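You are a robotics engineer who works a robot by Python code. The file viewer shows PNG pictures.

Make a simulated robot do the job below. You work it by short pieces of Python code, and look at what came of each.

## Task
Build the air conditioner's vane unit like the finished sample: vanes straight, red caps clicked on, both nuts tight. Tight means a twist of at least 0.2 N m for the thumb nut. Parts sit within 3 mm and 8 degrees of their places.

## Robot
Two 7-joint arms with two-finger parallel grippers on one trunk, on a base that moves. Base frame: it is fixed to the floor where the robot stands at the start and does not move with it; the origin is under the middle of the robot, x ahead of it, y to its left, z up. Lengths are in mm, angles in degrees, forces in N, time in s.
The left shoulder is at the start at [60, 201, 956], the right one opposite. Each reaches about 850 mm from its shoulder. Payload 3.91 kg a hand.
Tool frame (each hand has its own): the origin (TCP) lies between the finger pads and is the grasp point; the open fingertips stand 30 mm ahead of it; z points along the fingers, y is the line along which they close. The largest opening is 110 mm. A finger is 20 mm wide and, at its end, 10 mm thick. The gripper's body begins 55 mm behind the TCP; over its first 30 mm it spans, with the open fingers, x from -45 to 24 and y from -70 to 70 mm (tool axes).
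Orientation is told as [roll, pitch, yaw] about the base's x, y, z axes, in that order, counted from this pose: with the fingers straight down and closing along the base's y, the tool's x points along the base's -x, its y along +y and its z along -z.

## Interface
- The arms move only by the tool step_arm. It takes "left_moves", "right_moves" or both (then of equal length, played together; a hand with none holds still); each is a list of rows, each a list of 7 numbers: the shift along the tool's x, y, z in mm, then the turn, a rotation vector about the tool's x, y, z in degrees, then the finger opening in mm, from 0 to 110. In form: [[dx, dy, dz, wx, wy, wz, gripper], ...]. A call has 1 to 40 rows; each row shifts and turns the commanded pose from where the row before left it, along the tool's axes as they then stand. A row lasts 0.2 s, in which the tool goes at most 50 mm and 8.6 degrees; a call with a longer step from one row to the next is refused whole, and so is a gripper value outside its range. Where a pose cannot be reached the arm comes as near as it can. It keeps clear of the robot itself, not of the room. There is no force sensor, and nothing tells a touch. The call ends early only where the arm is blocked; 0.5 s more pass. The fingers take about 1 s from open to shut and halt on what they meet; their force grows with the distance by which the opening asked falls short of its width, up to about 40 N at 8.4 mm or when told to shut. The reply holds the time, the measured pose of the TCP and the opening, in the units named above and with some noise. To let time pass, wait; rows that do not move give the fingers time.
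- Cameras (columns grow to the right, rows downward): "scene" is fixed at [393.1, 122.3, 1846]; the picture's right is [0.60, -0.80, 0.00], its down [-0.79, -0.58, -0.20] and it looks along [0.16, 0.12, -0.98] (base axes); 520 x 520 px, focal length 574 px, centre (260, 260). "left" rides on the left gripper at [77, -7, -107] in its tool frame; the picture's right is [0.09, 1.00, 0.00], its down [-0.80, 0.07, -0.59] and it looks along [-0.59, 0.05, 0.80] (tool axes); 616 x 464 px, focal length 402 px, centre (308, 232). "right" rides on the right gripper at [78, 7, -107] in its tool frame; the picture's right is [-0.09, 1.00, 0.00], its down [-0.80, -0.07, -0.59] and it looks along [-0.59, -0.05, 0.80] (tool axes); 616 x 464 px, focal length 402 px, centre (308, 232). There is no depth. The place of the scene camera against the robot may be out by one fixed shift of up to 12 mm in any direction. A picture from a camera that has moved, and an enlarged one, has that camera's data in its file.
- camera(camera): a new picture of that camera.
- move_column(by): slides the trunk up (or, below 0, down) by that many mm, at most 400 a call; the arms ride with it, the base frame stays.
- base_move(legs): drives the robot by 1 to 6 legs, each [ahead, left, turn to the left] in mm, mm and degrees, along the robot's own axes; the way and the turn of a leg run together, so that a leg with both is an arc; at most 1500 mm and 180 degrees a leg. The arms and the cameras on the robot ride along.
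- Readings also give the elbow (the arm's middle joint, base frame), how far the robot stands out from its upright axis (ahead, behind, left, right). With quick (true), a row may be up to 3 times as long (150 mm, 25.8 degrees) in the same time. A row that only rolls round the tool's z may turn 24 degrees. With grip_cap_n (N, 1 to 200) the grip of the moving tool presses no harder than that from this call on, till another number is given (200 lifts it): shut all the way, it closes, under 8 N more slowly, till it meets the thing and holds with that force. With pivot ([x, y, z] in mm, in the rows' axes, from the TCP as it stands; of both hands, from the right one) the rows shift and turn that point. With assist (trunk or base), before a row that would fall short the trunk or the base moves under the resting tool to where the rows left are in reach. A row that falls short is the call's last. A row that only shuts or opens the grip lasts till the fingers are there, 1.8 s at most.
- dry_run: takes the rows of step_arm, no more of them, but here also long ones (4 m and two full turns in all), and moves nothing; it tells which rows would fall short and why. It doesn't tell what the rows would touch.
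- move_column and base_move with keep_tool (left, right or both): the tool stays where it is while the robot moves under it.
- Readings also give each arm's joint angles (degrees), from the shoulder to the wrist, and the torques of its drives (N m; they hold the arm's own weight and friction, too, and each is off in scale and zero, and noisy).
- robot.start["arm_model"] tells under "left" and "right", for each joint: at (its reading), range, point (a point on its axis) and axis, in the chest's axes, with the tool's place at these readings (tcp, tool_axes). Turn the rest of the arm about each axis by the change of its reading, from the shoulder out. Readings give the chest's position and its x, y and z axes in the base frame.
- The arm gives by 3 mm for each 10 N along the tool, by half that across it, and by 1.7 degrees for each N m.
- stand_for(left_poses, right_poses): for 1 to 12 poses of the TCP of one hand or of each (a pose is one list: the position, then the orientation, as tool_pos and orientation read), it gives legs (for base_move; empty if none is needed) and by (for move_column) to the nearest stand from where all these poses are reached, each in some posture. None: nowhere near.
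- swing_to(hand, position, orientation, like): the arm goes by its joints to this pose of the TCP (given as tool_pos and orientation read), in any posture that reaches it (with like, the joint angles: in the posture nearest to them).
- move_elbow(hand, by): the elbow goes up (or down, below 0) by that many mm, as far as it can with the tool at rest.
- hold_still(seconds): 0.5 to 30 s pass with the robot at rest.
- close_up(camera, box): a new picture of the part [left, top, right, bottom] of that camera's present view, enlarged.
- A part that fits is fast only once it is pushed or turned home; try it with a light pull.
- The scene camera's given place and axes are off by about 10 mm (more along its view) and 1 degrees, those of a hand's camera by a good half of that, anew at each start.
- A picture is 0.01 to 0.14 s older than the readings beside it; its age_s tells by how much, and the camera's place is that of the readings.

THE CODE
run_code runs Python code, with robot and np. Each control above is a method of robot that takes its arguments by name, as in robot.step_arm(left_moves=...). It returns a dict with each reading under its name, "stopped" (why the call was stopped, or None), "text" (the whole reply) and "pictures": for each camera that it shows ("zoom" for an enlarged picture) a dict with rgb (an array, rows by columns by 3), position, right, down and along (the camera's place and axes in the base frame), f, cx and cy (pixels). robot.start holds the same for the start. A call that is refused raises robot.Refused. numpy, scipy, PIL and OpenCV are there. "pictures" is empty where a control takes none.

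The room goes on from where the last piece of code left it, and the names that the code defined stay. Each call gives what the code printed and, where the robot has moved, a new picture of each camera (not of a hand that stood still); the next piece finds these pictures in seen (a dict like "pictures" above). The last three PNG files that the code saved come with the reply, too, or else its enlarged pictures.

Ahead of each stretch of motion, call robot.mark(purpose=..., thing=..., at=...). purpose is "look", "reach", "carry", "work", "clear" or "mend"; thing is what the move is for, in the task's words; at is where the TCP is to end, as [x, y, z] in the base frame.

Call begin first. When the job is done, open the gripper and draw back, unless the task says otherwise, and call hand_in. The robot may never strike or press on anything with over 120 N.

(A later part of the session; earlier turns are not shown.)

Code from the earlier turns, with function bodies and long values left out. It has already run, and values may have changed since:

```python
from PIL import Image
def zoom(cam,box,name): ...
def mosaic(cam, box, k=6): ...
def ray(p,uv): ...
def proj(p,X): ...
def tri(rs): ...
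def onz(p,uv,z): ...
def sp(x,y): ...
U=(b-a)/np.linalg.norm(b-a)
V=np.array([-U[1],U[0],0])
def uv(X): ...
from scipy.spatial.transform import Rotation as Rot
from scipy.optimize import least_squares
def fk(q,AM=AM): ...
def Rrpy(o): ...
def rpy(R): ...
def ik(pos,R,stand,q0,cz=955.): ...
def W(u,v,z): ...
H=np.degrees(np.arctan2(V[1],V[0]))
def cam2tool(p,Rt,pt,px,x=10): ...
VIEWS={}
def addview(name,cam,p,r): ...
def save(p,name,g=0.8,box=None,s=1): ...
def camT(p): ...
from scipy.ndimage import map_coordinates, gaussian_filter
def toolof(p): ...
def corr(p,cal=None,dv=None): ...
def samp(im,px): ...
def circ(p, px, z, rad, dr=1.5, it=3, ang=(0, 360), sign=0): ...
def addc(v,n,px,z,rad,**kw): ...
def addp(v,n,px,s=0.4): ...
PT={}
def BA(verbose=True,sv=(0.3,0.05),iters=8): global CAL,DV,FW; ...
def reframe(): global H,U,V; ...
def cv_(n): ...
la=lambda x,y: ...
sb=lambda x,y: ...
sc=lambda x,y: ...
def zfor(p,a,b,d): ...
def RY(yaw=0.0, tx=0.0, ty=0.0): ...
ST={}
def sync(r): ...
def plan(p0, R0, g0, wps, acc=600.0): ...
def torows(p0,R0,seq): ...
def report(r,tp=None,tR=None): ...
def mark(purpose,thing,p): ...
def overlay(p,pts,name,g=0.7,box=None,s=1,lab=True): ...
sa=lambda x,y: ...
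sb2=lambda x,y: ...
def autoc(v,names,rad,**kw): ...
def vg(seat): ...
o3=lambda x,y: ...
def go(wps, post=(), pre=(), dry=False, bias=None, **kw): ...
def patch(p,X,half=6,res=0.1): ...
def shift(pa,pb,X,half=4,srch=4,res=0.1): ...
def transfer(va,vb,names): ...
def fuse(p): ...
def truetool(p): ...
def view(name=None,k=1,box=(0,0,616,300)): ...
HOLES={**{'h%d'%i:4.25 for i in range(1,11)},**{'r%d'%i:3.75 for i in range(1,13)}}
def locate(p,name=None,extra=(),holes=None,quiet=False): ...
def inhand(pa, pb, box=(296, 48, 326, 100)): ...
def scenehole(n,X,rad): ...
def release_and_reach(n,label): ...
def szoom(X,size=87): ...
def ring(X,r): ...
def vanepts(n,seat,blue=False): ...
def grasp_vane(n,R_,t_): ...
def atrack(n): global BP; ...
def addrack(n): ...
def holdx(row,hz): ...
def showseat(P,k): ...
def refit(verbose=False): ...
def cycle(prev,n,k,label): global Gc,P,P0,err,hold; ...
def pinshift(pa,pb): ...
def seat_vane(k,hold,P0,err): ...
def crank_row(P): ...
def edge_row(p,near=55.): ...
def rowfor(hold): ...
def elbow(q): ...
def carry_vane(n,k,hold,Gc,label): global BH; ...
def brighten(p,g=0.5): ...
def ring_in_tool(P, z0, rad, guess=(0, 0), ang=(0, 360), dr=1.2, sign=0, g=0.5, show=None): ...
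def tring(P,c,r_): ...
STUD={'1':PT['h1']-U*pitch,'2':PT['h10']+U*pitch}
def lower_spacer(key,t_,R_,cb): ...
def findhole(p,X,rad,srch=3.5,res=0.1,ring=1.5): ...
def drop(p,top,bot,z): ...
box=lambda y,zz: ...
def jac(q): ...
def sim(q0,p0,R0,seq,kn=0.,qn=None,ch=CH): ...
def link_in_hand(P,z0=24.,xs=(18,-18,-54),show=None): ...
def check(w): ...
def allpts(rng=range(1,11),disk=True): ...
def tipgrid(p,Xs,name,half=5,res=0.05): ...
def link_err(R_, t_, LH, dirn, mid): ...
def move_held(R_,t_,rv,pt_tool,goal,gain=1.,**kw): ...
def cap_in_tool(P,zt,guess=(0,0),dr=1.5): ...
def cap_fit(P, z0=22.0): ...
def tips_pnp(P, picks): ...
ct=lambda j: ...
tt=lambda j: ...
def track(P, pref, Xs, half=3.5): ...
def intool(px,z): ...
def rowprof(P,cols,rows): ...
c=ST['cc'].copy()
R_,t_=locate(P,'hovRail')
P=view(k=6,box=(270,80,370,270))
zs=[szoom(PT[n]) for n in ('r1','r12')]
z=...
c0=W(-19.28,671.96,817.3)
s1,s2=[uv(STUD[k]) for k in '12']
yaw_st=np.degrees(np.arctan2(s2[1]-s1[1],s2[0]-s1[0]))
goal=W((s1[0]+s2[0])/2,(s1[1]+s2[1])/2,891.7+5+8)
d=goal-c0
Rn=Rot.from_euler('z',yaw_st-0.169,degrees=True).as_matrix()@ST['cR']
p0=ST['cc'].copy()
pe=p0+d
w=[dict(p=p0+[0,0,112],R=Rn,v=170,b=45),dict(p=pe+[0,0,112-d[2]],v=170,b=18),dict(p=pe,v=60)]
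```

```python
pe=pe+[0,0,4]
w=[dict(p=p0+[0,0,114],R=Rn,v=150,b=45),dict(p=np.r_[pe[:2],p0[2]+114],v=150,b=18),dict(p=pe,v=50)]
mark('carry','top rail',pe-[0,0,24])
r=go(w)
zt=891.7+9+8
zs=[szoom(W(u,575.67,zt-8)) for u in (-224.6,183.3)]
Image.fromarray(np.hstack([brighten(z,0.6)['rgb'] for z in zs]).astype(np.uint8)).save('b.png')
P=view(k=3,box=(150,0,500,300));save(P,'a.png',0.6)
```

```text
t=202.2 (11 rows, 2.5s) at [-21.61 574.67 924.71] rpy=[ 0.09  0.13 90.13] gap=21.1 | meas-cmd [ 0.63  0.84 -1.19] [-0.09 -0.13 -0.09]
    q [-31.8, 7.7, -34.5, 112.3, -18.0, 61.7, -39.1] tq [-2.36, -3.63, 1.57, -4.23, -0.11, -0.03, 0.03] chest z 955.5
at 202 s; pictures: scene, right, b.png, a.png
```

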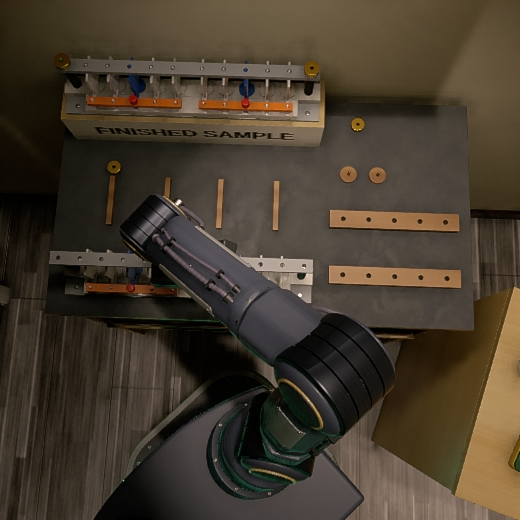

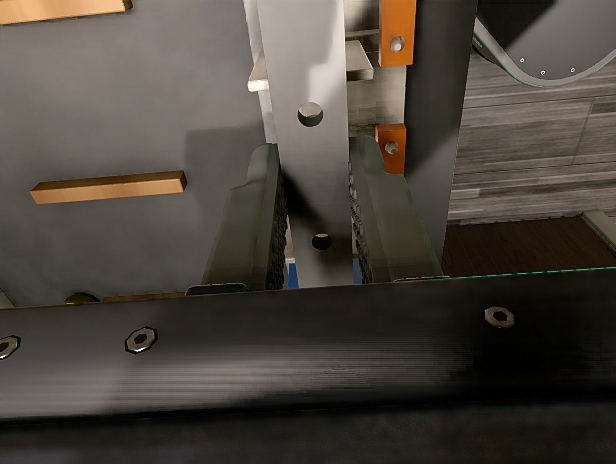

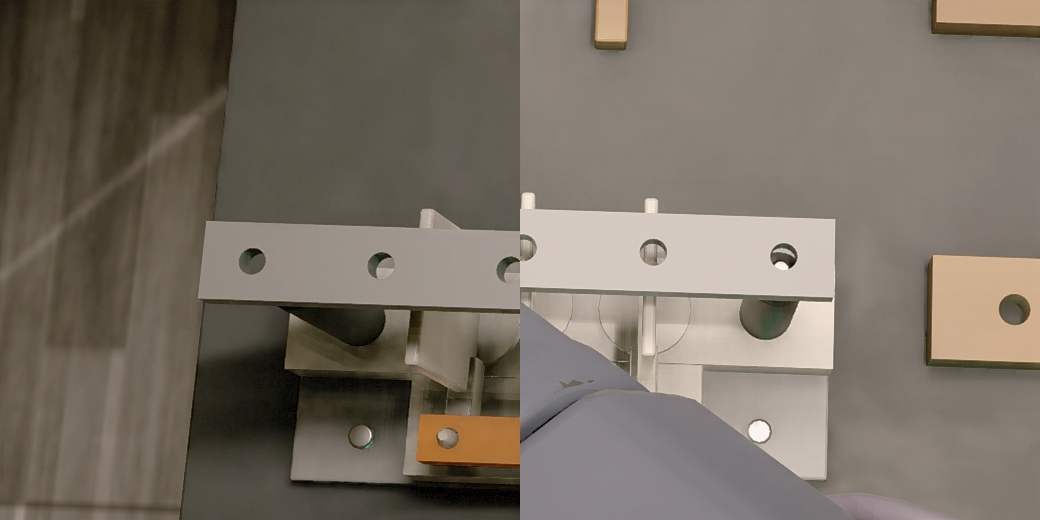

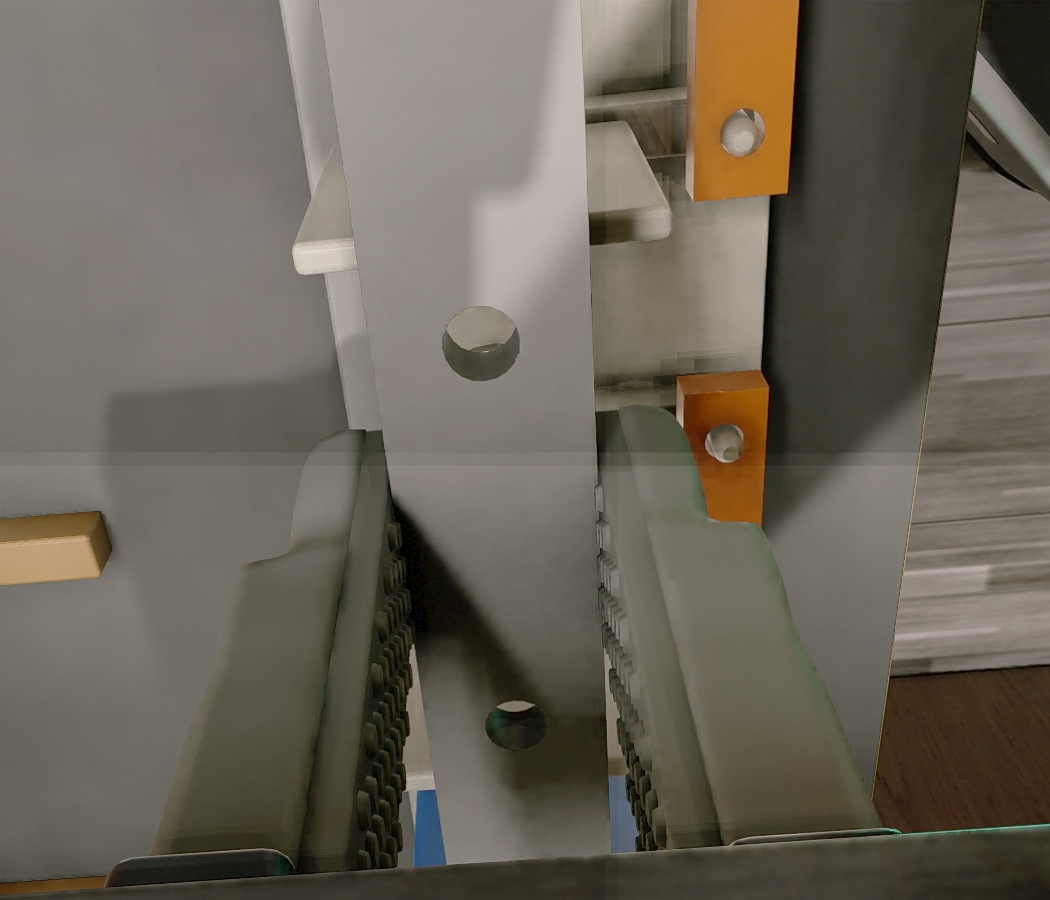

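```python
def railends(zt,guess=None,show='b.png'):
    out={};ims=[]
    for n,u,us in (('L',-224.62,(-224.62,-188.62)),('R',183.27,(183.27,147.27))):
        z=szoom(W(u,575.67,zt-8));pts={}
        for uu in us:
            best=None
            for du in (-1.5,0,1.5):
                for dv in (-1.5,0,1.5):
                    q,r_,e,X=circ(z,proj(z,W(uu+du,575.67+dv,zt)),zt,3.75,dr=0.9,it=3)
                    sc=e+abs(r_-3.75)*0.5
                    if best is None or sc<best[0]:best=(sc,q,r_,e,X)
            sc,q,r_,e,X=best;out[uu]=(z,q);print(n,uu,uv(X),'err',(uv(X)-[uu,575.67,zt])[:2],'r %.2f e %.3f'%(r_,e));pts[str(uu)]=ring(X,r_)
        pts['tip']=ring(W(u,575.67,891.7),2.1)
        overlay(z,pts,'_t.png',0.6,box=(180,190,440,330) if n=='L' else (80,190,340,330),s=3,lab=False);ims.append(np.array(Image.open('_t.png')))
    Image.fromarray(np.vstack(ims)).save(show)
    (zl,ql),(zr,qr)=out[-224.62],out[183.27]
    for dz in (-2,-1,0,1,2):
        a,b=uv(onz(zl,ql,zt+dz)),uv(onz(zr,qr,zt+dz));print(dz,a,b,'len %.2f'%np.linalg.norm(a-b))
    return out
o=railends(907.5)
P=view(k=6,box=(270,80,370,270))
for z0 in (15,16):
    print(z0,[ring_in_tool(P,z0,3.75,guess=(gx,0),sign=0) for gx in (-24,24)])
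```

```text
L -224.62 [-225.04  575.39  907.5 ] err [-0.42 -0.28] r 3.74 e 0.029
L -188.62 [-189.04  575.51  907.5 ] err [-0.42 -0.16] r 3.76 e 0.041
R 183.27 [183.03 576.44 907.5 ] err [-0.24  0.77] r 3.74 e 0.039
R 147.27 [147.03 576.31 907.5 ] err [-0.24  0.64] r 3.78 e 0.027
-2 [-225.79  575.77  905.5 ] [183.16 576.82 905.5 ] len 408.95
-1 [-225.41  575.58  906.5 ] [183.1  576.63 906.5 ] len 408.51
0 [-225.04  575.39  907.5 ] [183.03 576.44 907.5 ] len 408.07
1 [-224.66  575.2   908.5 ] [182.97 576.25 908.5 ] len 407.63
2 [-224.29  575.02  909.5 ] [182.91 576.06 909.5 ] len 407.20
15 [(array([-22.93,   0.04,  15.  ]), np.float64(3.745179009781222), np.float64(0.01511362166342023)), (array([24.33, -0.04, 15.  ]), np.float64(3.7502234241678667), np.float64(0.017910117884510246))]
16 [(array([-23.72,   0.02,  16.  ]), np.float64(3.777813636296741), np.float64(0.017118481485743242)), (array([23.95, -0.07, 16.  ]), np.float64(3.7839585881630304), np.float64(0.023381839705308938))]
at 202 s; pictures: _t.png, b.png
```

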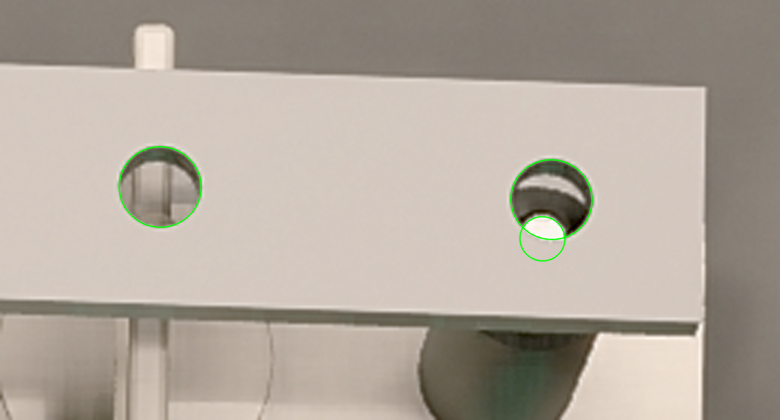

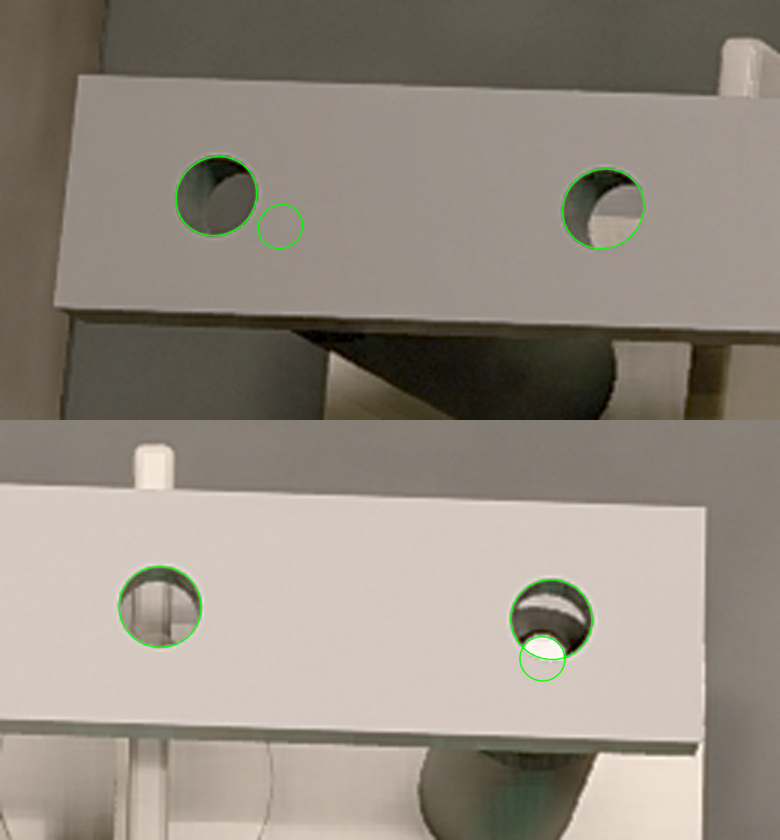

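```python
Rn=Rot.from_euler('z',-0.15,degrees=True).as_matrix()@ST['cR']
p1=ST['cc']+0.25*U-0.15*V
r=go([dict(p=p1-[0,0,4],R=Rn,v=25,b=2),dict(p=p1-[0,0,11.6],v=18)])
o=railends(896.3)
```

```text
t=203.3 (4 rows, 1.1s) at [-22.47 572.99 914.25] rpy=[-0.03  0.04 90.02] gap=21.1 | meas-cmd [-0.49 -0.69 -0.05] [ 0.03 -0.04 -0.04]
    q [-31.1, 8.9, -34.6, 113.5, -17.7, 59.2, -39.4] tq [-2.25, -3.43, 1.68, -4.01, -0.06, -0.04, -0.01] chest z 955.5
L -224.62 [-225.84  574.85  896.3 ] err [-1.22 -0.82] r 3.75 e 0.030
L -188.62 [-189.85  574.88  896.3 ] err [-1.23 -0.79] r 3.78 e 0.042
R 183.27 [182.28 575.6  896.3 ] err [-0.99 -0.07] r 3.74 e 0.030
R 147.27 [146.23 575.55 896.3 ] err [-1.04 -0.12] r 3.77 e 0.035
-2 [-226.58  575.22  894.3 ] [182.4  575.98 894.3 ] len 408.98
-1 [-226.21  575.03  895.3 ] [182.34 575.79 895.3 ] len 408.55
0 [-225.84  574.85  896.3 ] [182.28 575.6  896.3 ] len 408.12
1 [-225.47  574.66  897.3 ] [182.22 575.42 897.3 ] len 407.68
2 [-225.1   574.48  898.3 ] [182.15 575.23 898.3 ] len 407.25
at 203 s; pictures: scene, right, _t.png, b.png
```

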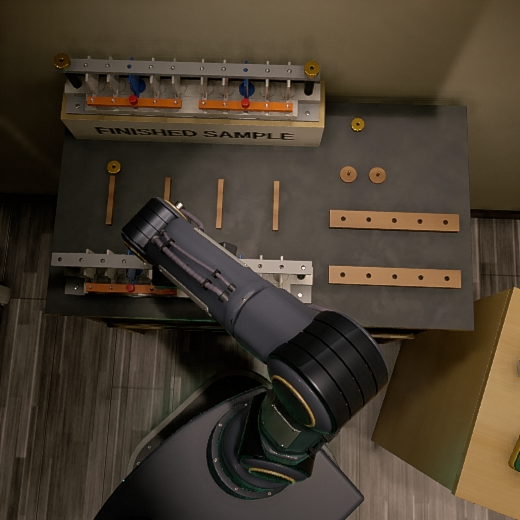

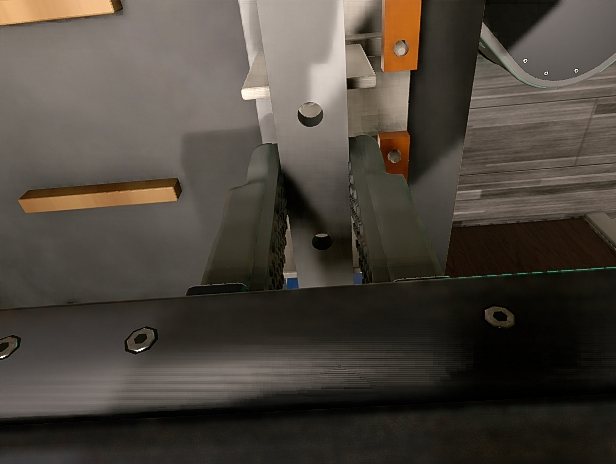

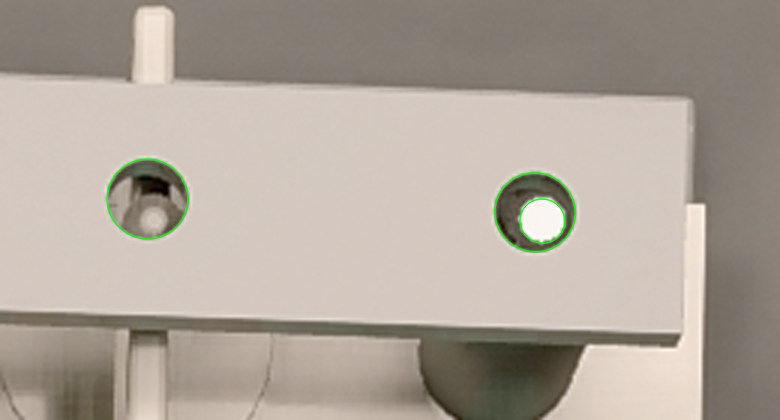

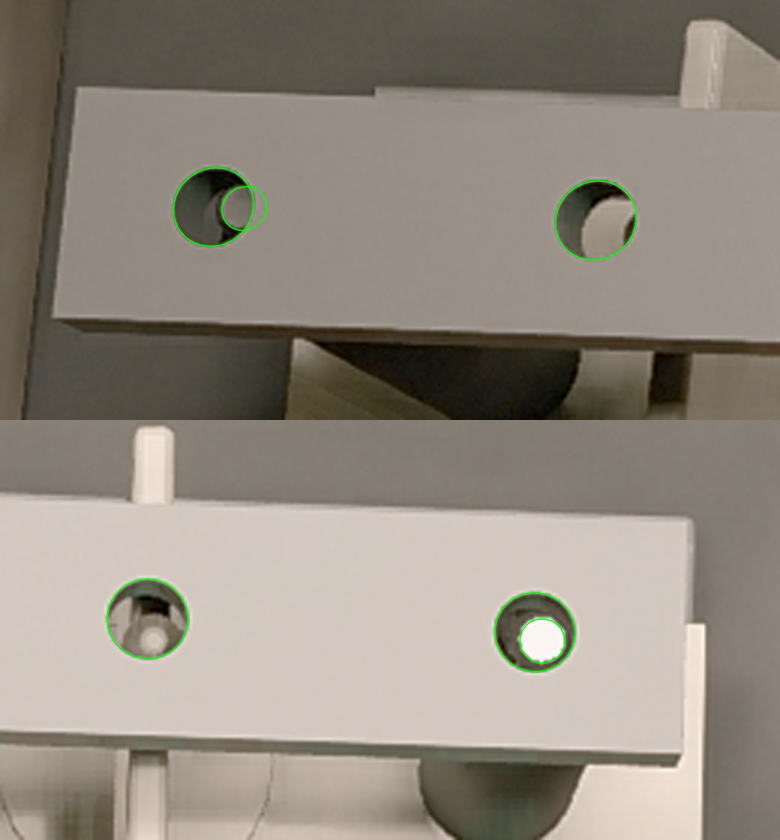

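```python
Rn=Rot.from_euler('z',-0.05,degrees=True).as_matrix()@ST['cR']
p1=ST['cc']+0.85*U+0.45*V
r=go([dict(p=p1-[0,0,2.5],R=Rn,v=12,b=1),dict(p=p1-[0,0,12.6],v=14)])
o=railends(885.0)
P=view(k=4,box=(220,20,420,280));save(P,'a.png',0.6)
```

```text
t=204.8 (5 rows, 1.5s) at [-21.57 576.13 901.39] rpy=[ 0.01  0.08 89.91] gap=21.1 | meas-cmd [-0.44  2.   -0.31] [-0.01 -0.08 -0.1 ]
    q [-30.0, 10.1, -34.8, 114.6, -17.2, 56.7, -40.2] tq [-2.37, -3.18, 1.54, -3.75, -0.12, -0.11, 0.01] chest z 955.5
L -224.62 [-224.3   575.99  885.  ] err [0.32 0.32] r 3.84 e 0.095
L -188.62 [-188.15  576.02  885.  ] err [0.47 0.35] r 3.74 e 0.037
R 183.27 [183.57 576.49 885.  ] err [0.3  0.82] r 3.77 e 0.036
R 147.27 [147.57 576.38 885.  ] err [0.3  0.71] r 3.76 e 0.036
-2 [-225.03  576.36  883.  ] [183.7  576.86 883.  ] len 408.73
-1 [-224.66  576.18  884.  ] [183.64 576.68 884.  ] len 408.30
0 [-224.3   575.99  885.  ] [183.57 576.49 885.  ] len 407.87
1 [-223.93  575.81  886.  ] [183.51 576.31 886.  ] len 407.44
2 [-223.56  575.62  887.  ] [183.45 576.12 887.  ] len 407.01
at 205 s; pictures: scene, right, _t.png, b.png, a.png
```

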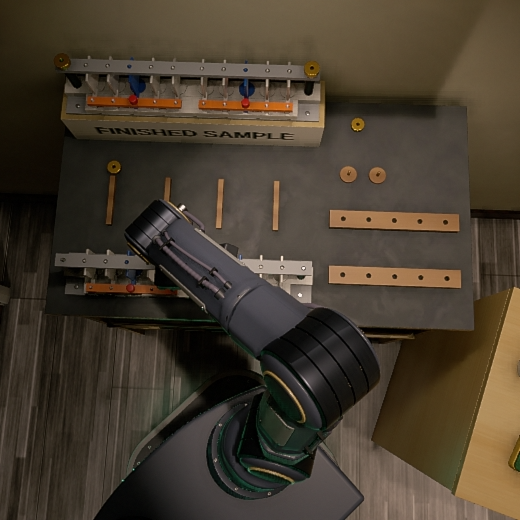

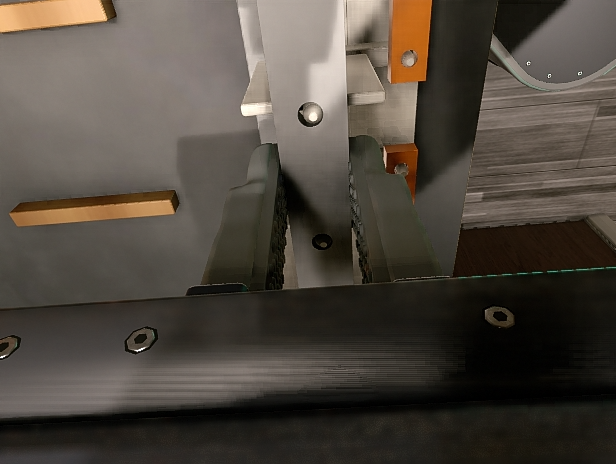

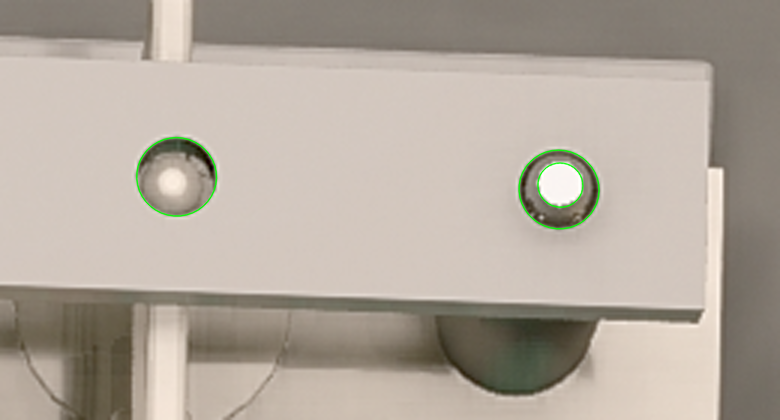

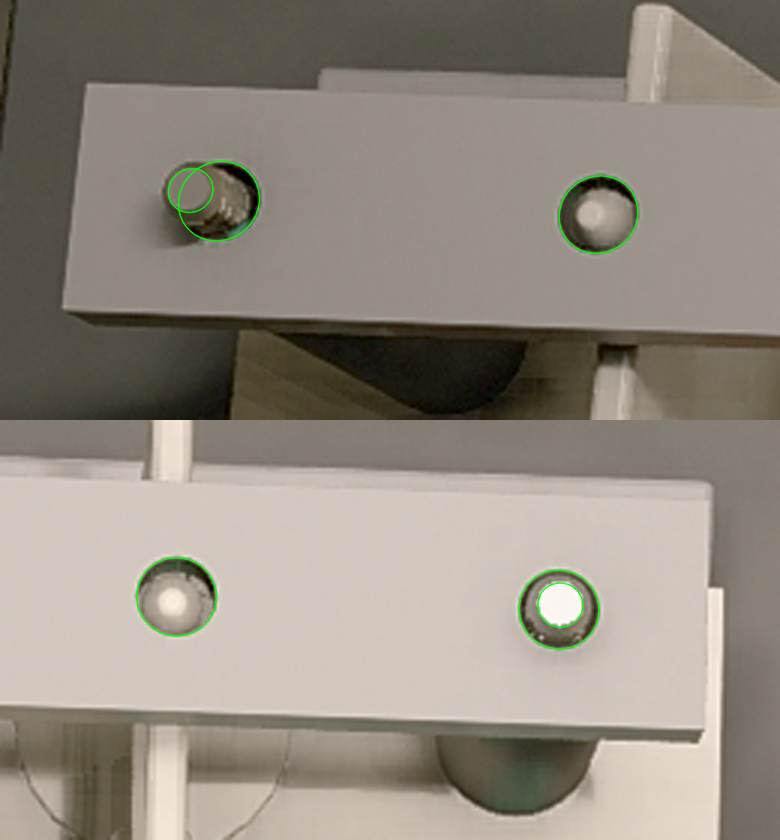

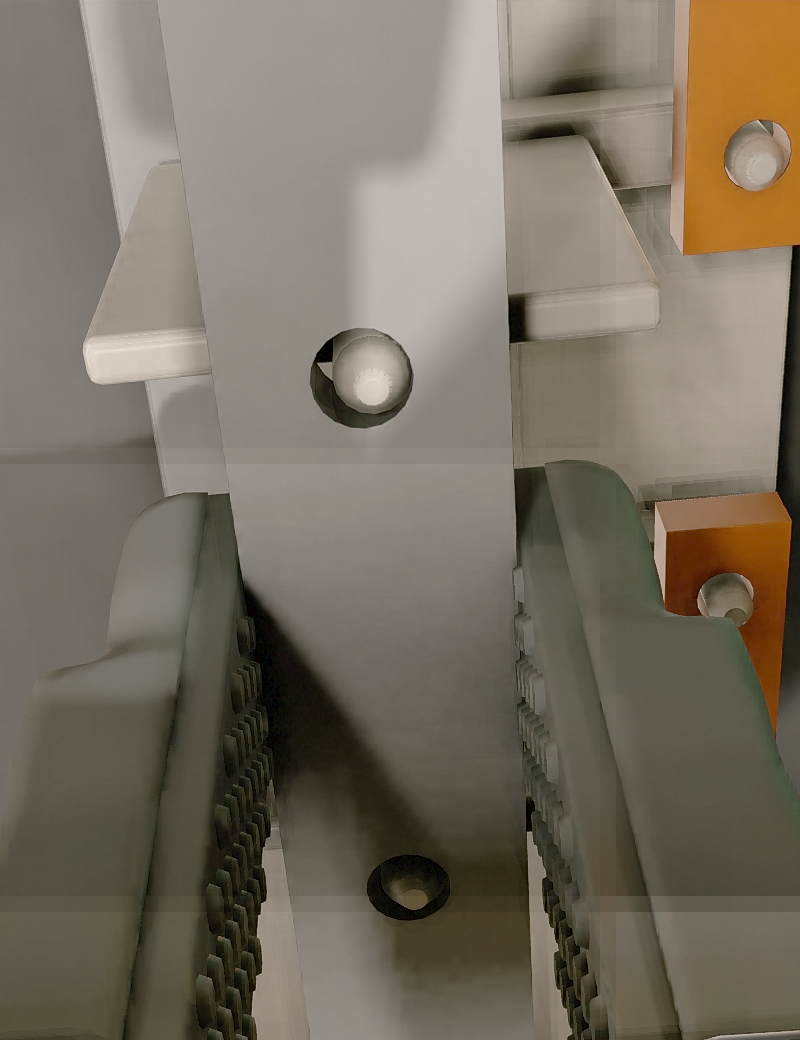

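```python
rs=[robot.camera(camera='right') for i in range(12)]
print(np.array([r_['right_tool_pos'] for r_ in rs]).std(0),np.array([r_['right_joint torques'] for r_ in rs]).T, rs[-1]['time'])
NUT={'1':W(-174.8,772.5,810.0),'2':W(285.6,874.8,810.0)}
c=uv(ST['cc'])
w=[dict(p=W(c[0],c[1],950),v=140,b=25),
   dict(p=W(-160,738,945),R=RY(0),g=44,v=240,b=45),
   dict(p=W(-175.5,767,864),v=120)]
seq=plan(ST['cc'],ST['cR'],38,w)
for s in seq:print(uv(s[0]).round(0),(rpy(s[1])[2]-H).round(0))
check(w)
z=szoom(NUT['1'],size=87);save(z,'a.png',0.5)
z=szoom(W(-190,880,950),size=130);save(z,'b.png',0.5)
```

```text
Traceback (most recent call last):
  File "code95", line 3, in <module>
    print(np.array([r_['right_tool_pos'] for r_ in rs]).std(0),np.array([r_['right_joint torques'] for r_ in rs]).T, rs[-1]['time'])
                    ~~^^^^^^^^^^^^^^^^^^
KeyError: 'right_tool_pos'
at 205 s; pictures: none, as the robot has not moved
```

```python
print(rs[0].keys(),rs[0]['text'])
NUT={'1':W(-174.8,772.5,810.0),'2':W(285.6,874.8,810.0)}
c=uv(ST['cc'])
w=[dict(p=W(c[0],c[1],950),v=140,b=25),
   dict(p=W(-160,738,945),R=RY(0),g=44,v=240,b=45),
   dict(p=W(-175.5,767,864),v=120)]
seq=plan(ST['cc'],ST['cR'],38,w)
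for s in seq:print(uv(s[0]).round(0),(rpy(s[1])[2]-H).round(0))
check(w)
z=szoom(NUT['1'],size=87);save(z,'a.png',0.5)
z=szoom(W(-190,880,950),size=130);save(z,'b.png',0.5)
```

```text
dict_keys(['stopped', 'text', 'taken', 'pictures']) taken
[-21. 574. 914.] 90.0
[-22. 575. 939.] 90.0
[-26. 580. 950.] 87.0
[-36. 592. 949.] 80.0
[-48. 606. 949.] 72.0
[-61. 621. 949.] 64.0
[-73. 635. 948.] 57.0
[-85. 649. 948.] 49.0
[-97. 664. 947.] 41.0
[-109.  678.  947.] 33.0
[-121.  692.  946.] 25.0
[-133.  706.  946.] 17.0
[-145.  721.  946.] 10.0
[-155.  733.  941.] 3.0
[-161.  741.  930.] 0.0
[-166.  749.  914.] 0.0
[-170.  757.  893.] 0.0
[-174.  764.  872.] 0.0
[-175.  767.  864.] 0.0
19 rows; end [-13.  55. -42.  56.  14.  73.  29.] max/row [1.8 3.6 1.  5.4 2.7 5.2 6.7] min elbow z 1160
19 every row is in reach
at 205 s; pictures: scene, a.png, b.png
```

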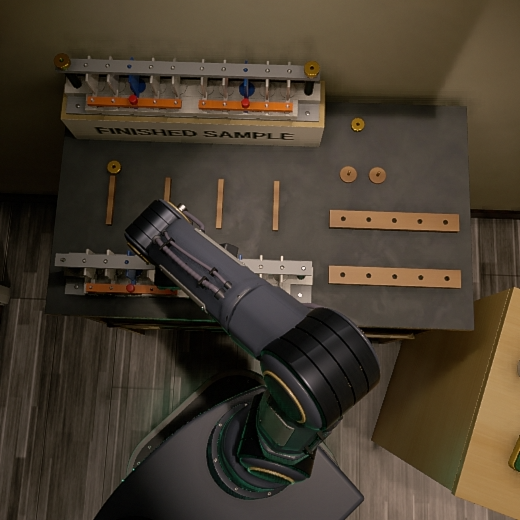

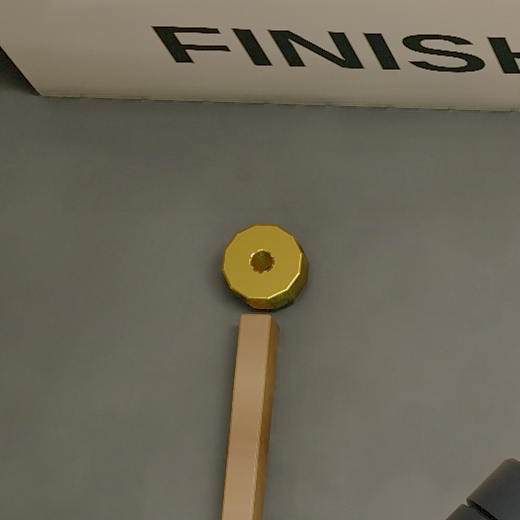

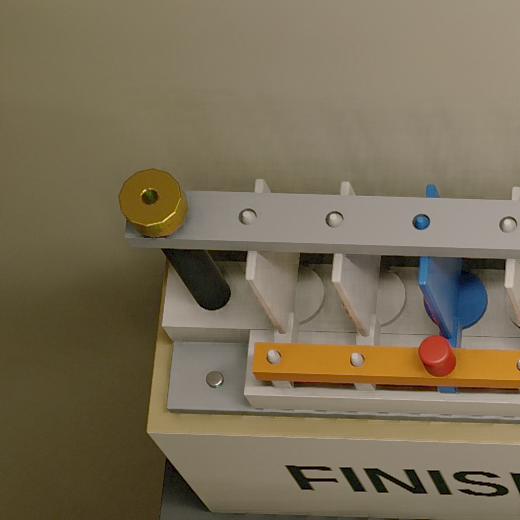

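```python
mark('clear','top rail',W(c[0],c[1],950))
go([],pre=[38])
mark('reach','left thumb nut',W(-174.8,772.5,829.5))
r=go(w)
P=view(k=4,box=(230,60,390,220));save(P,'a.png',0.6)
zs=[szoom(W(u,575.67,885),size=87) for u in (-170,-20,130)]
Image.fromarray(np.vstack([brighten(z,0.6)['rgb'][170:430] for z in zs]).astype(np.uint8)).resize((1040,1560),Image.BICUBIC).save('b.png')
```

```text
t=205.7 (1 rows, 0.9s) at [-21.84 575.9  900.83] rpy=[ 0.06  0.12 89.93] gap=37.9 | meas-cmd [-0.7   1.77 -0.87] [-0.06 -0.12 -0.09]
    q [-29.9, 10.2, -34.8, 114.6, -17.2, 56.7, -40.3] tq [-2.7, -3.97, 1.52, -3.71, -0.14, 0.01, 0.06] chest z 955.5
t=210.1 (19 rows, 4.4s) at [-174.51  768.72  861.43] rpy=[-0.03 -0.17 -0.22] gap=44.2 | meas-cmd [ 0.99  1.72 -2.57] [ 0.17 -0.03 -0.22]
    q [-14.1, 55.5, -43.9, 55.9, 15.9, 73.1, 27.8] tq [-6.67, -13.14, -1.38, -4.32, -0.09, -0.04, 0.02] chest z 955.1
at 210 s; pictures: scene, right, a.png, b.png
```

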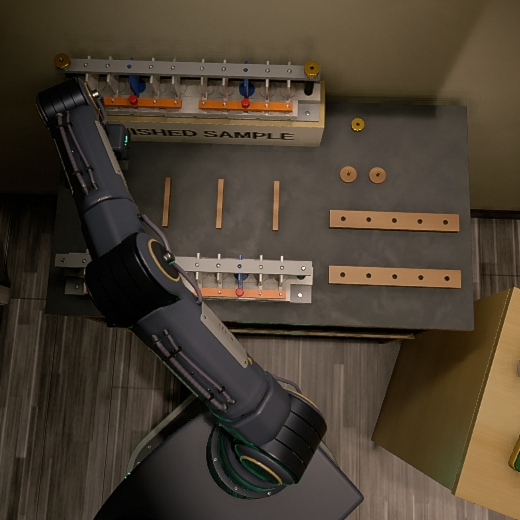

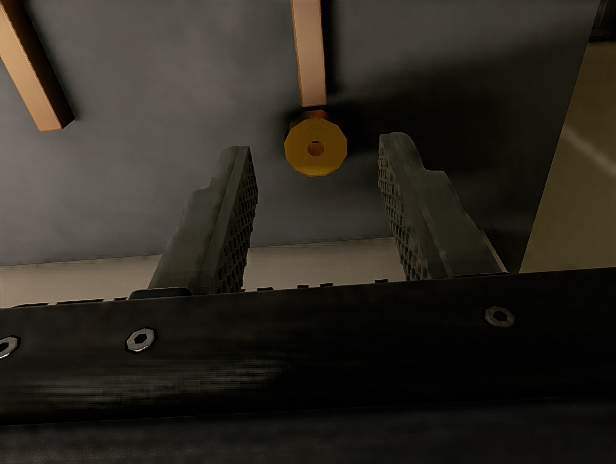

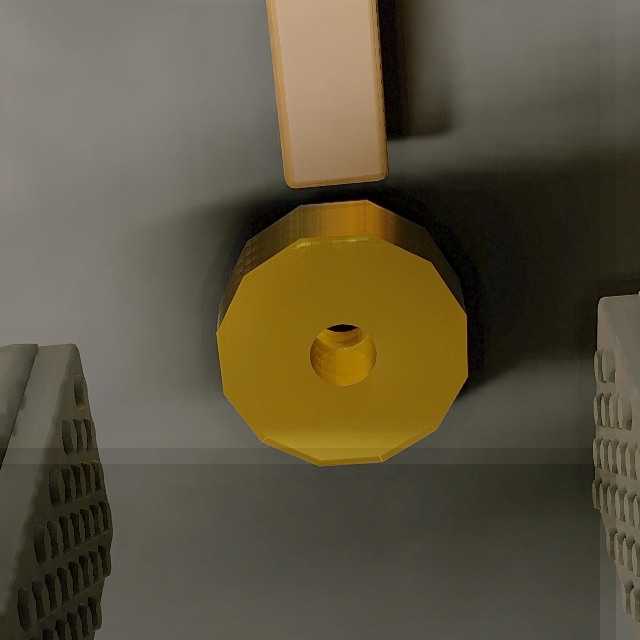

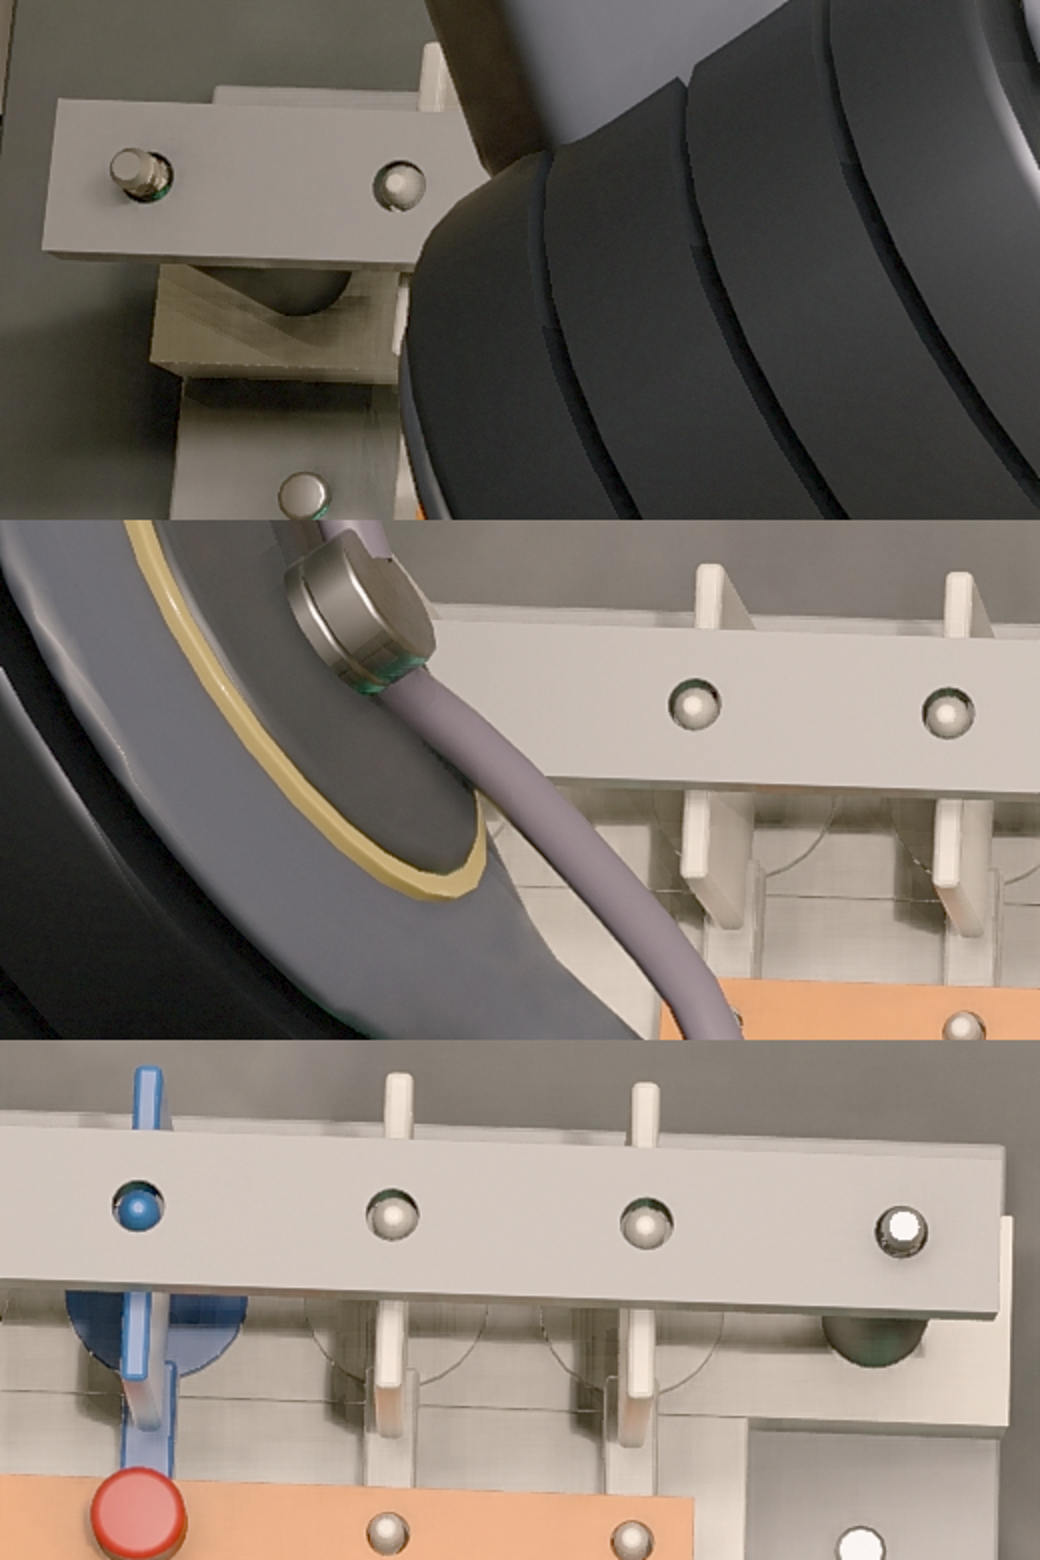

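```python
def polyfit(pc,origin,Ex,Ey,c,rad,a0,dr=1.0,g=0.5,skip=()):
    # 12-sided outline on the plane origin + x*Ex + y*Ey; rad = half the width across flats
    im=gaussian_filter(brighten(pc,g)['rgb'].astype(np.float32),(0.8,0.8,0));t=np.array([c[0],c[1],rad,a0],float)
    for it in range(4):
        ob=[]
        for k in range(12):
            if k in skip:continue
            a=np.radians(t[3]+30*k);n=np.array([np.cos(a),np.sin(a)]);m=np.array([-n[1],n[0]])
            for s in (-2,-1,0,1,2):
                rr=np.arange(t[2]-dr,t[2]+dr,0.02);Q=t[:2]+s*m+rr[:,None]*n
                v=samp(im,proj(pc,(origin+Q[:,:1]*Ex+Q[:,1:]*Ey)[None]))[0];gr=np.linalg.norm(np.gradient(gaussian_filter(v,(3,0)),axis=0),axis=1)
                ob.append((k,*Q[gr.argmax()]))
        ob=np.array(ob)
        f=lambda t:(ob[:,1]-t[0])*np.cos(np.radians(t[3]+30*ob[:,0]))+(ob[:,2]-t[1])*np.sin(np.radians(t[3]+30*ob[:,0]))-t[2]
        s=least_squares(f,t,loss='cauchy',f_scale=0.06);t=s.x;dr=max(dr*0.65,0.45)
    a=np.radians(t[3]+15+30*np.arange(13));rv=t[2]/np.cos(np.radians(15))
    return t,np.median(abs(s.fun)),origin+np.outer(t[0]+rv*np.cos(a),Ex)+np.outer(t[1]+rv*np.sin(a),Ey)
def polybest(pc,origin,Ex,Ey,c,rad,**kw):
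    return min((polyfit(pc,origin,Ex,Ey,c,rad,a0,**kw) for a0 in (0,7.5,15,22.5)),key=lambda x:x[1])
S=corr(VIEWS['S0'])
for n in '12':
    q=proj(S,NUT[n]).astype(int);sub=dict(S,rgb=S['rgb'][q[1]-80:q[1]+80,q[0]-80:q[0]+80],cx=S['cx']-q[0]+80,cy=S['cy']-q[1]+80)
    t,e,pl=polybest(sub,W(0,0,810.0),U,V,uv(NUT[n])[:2],12.8);print(n,t,e)
    overlay(sub,{'p':pl},'s%s.png'%n,0.6,s=5)
P=view(k=6,box=(270,100,370,185));R_,t_=toolof(P);pc=corr(P)
print('tool',uv(t_),'nut in tool',R_.T@(NUT['1']-t_))
X=R_.T@(onz(pc,((315.6-270)*6,(148.5-100)*6),810)-t_);print(X)
for z0 in (49,51,53):
    Xz=R_.T@(onz(pc,((315.6-270)*6,(148.5-100)*6),t_[2]-z0)-t_)
    t,e,pl=polybest(pc,t_+z0*R_[:,2],R_[:,0],R_[:,1],Xz[:2],12.8);print(z0,t,e,ring_in_tool(P,z0,3.4,guess=t[:2],dr=0.6))
overlay(pc,{'p':pl},'a.png',0.5,s=2)
```

```text
1 [-174.57  772.31   12.18   29.01] 0.04944386122447675
2 [285.74 874.44  12.17  10.9 ] 0.03398032700992548
tool [-174.63  769.17  862.27] nut in tool [-3.21  0.28 52.27]
[-3.8  -0.08 52.27]
49 [-2.43  0.06 12.32  0.96] 0.010647069979713208 (array([-2.45,  0.05, 49.  ]), np.float64(3.302118213990071), np.float64(0.01539707995292039))
51 [-3.36  0.02 12.48  0.92] 0.010733890866725382 (array([-3.38,  0.02, 51.  ]), np.float64(3.3458108442699768), np.float64(0.006191776726501619))
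53 [-4.3  -0.01 12.65  0.96] 0.01083233896611091 (array([-4.32, -0.02, 53.  ]), np.float64(3.386916481224482), np.float64(0.008014852255457061))
at 210 s; pictures: s1.png, s2.png, a.png
```

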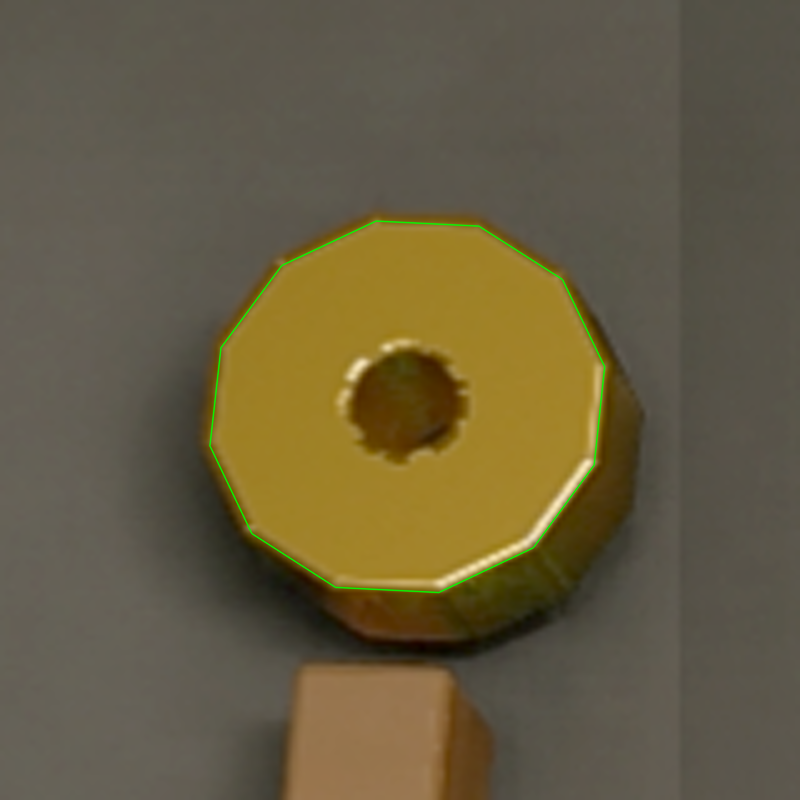

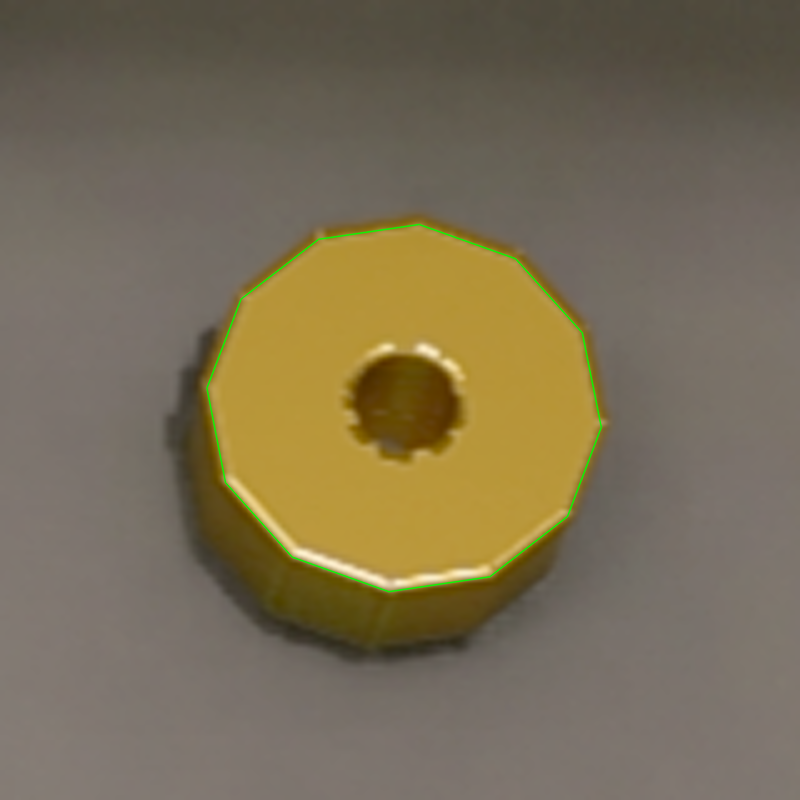

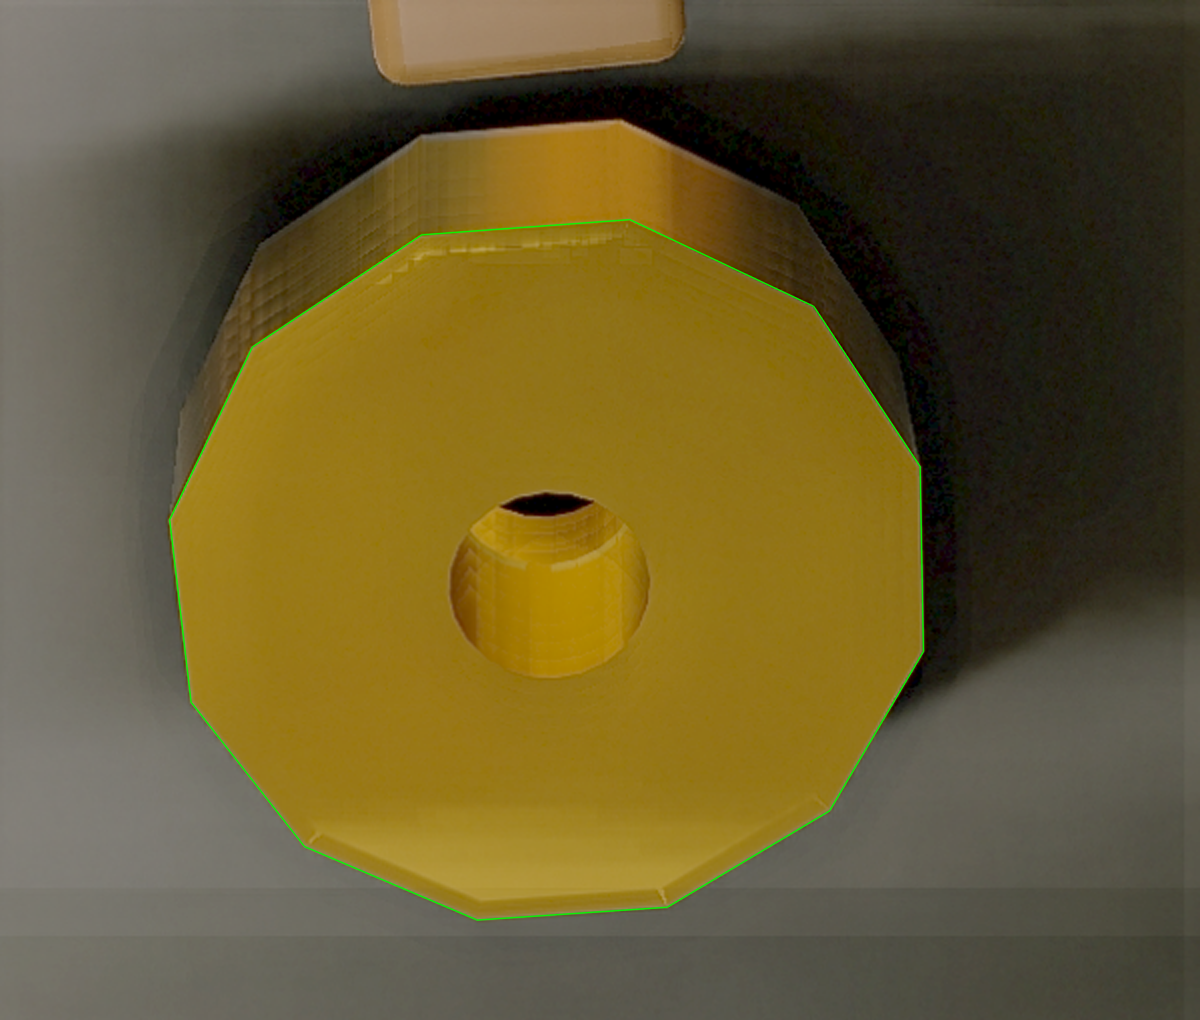

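```python
t,e,pl=polybest(pc,t_+52*R_[:,2],R_[:,0],R_[:,1],(-3.8,0),12.55);print(t)
for px in [(421/2,136/2),(622/2,121/2),(259/2,245/2),(798/2,205/2)]:
    best=min(((np.linalg.norm(proj(pc,v+h*R_[:,2])-px),h) for v in pl for h in np.arange(8,18,0.1)));print(best)
print(uv(ST['cc']),uv(t_))
```

```text
[-3.82  0.01 12.57  0.88]
(np.float64(0.43519840462100634), np.float64(8.899999999999997))
(np.float64(0.5844108857439608), np.float64(8.899999999999997))
(np.float64(0.5033801971814222), np.float64(8.899999999999997))
(np.float64(0.4544622367132827), np.float64(8.899999999999997))
[-175.5  767.   864. ] [-174.63  769.17  862.27]
at 210 s; pictures: none, as the robot has not moved
```

```python
d=R_@np.array([-3.8,0,32.4]);print(uv(d))
Rn=Rot.from_euler('z',-0.8,degrees=True).as_matrix()@ST['cR']
r=go([dict(p=ST['cc']+np.r_[d[:2],-14],R=Rn,g=38,v=70,b=8),dict(p=ST['cc']+d,v=45)],post=[0])
def nut_in_hand(z0=19.5,c=(0,0),show='a.png',skip=(3,9),box=(255,115,375,225)):
    P=view(k=6,box=box);R_,t_=toolof(P);pc=corr(P);res=[]
    for z in (z0-1,z0+1):
        t,e,pl=polybest(pc,t_+z*R_[:,2],R_[:,0],R_[:,1],(c[0]-0.62*(z-z0),c[1]),12.55);res.append(t)
    z=z0-1+2*(12.565-res[0][2])/(res[1][2]-res[0][2]);cc=res[0][:2]+(res[1][:2]-res[0][:2])*(z-z0+1)/2
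    t,e,pl=polybest(pc,t_+z*R_[:,2],R_[:,0],R_[:,1],cc,12.565);b=ring_in_tool(P,z,3.36,guess=t[:2],dr=0.6)
    print('nut top in tool',np.r_[t[:2],z].round(2),'angle %.1f e %.3f'%(t[3],e),'bore',b)
    overlay(pc,{'p':pl,'b':tring(P,b[0],b[1])},show,0.5,s=1.3)
    return np.r_[t[:2],z],P
N,P=nut_in_hand()
```

```text
[  0.08   3.87 -32.39]
t=212.0 (5 rows, 1.9s) at [-175.35  774.46  829.93] rpy=[-0.13 -0.01 -1.23] gap=23.9 | meas-cmd [ 0.07  3.59 -1.68] [ 0.   -0.13 -0.43]
    q [-12.3, 58.2, -42.9, 56.3, 16.7, 69.9, 28.2] tq [-6.55, -13.14, -1.35, -4.41, -0.06, 0.05, 0.05] chest z 955.1
nut top in tool [ 0.47 -0.04 19.7 ] angle -0.2 e 0.014 bore (array([ 0.49, -0.06, 19.7 ]), np.float64(3.3597041649482784), np.float64(0.01884117673413188))
at 212 s; pictures: scene, right, a.png
```

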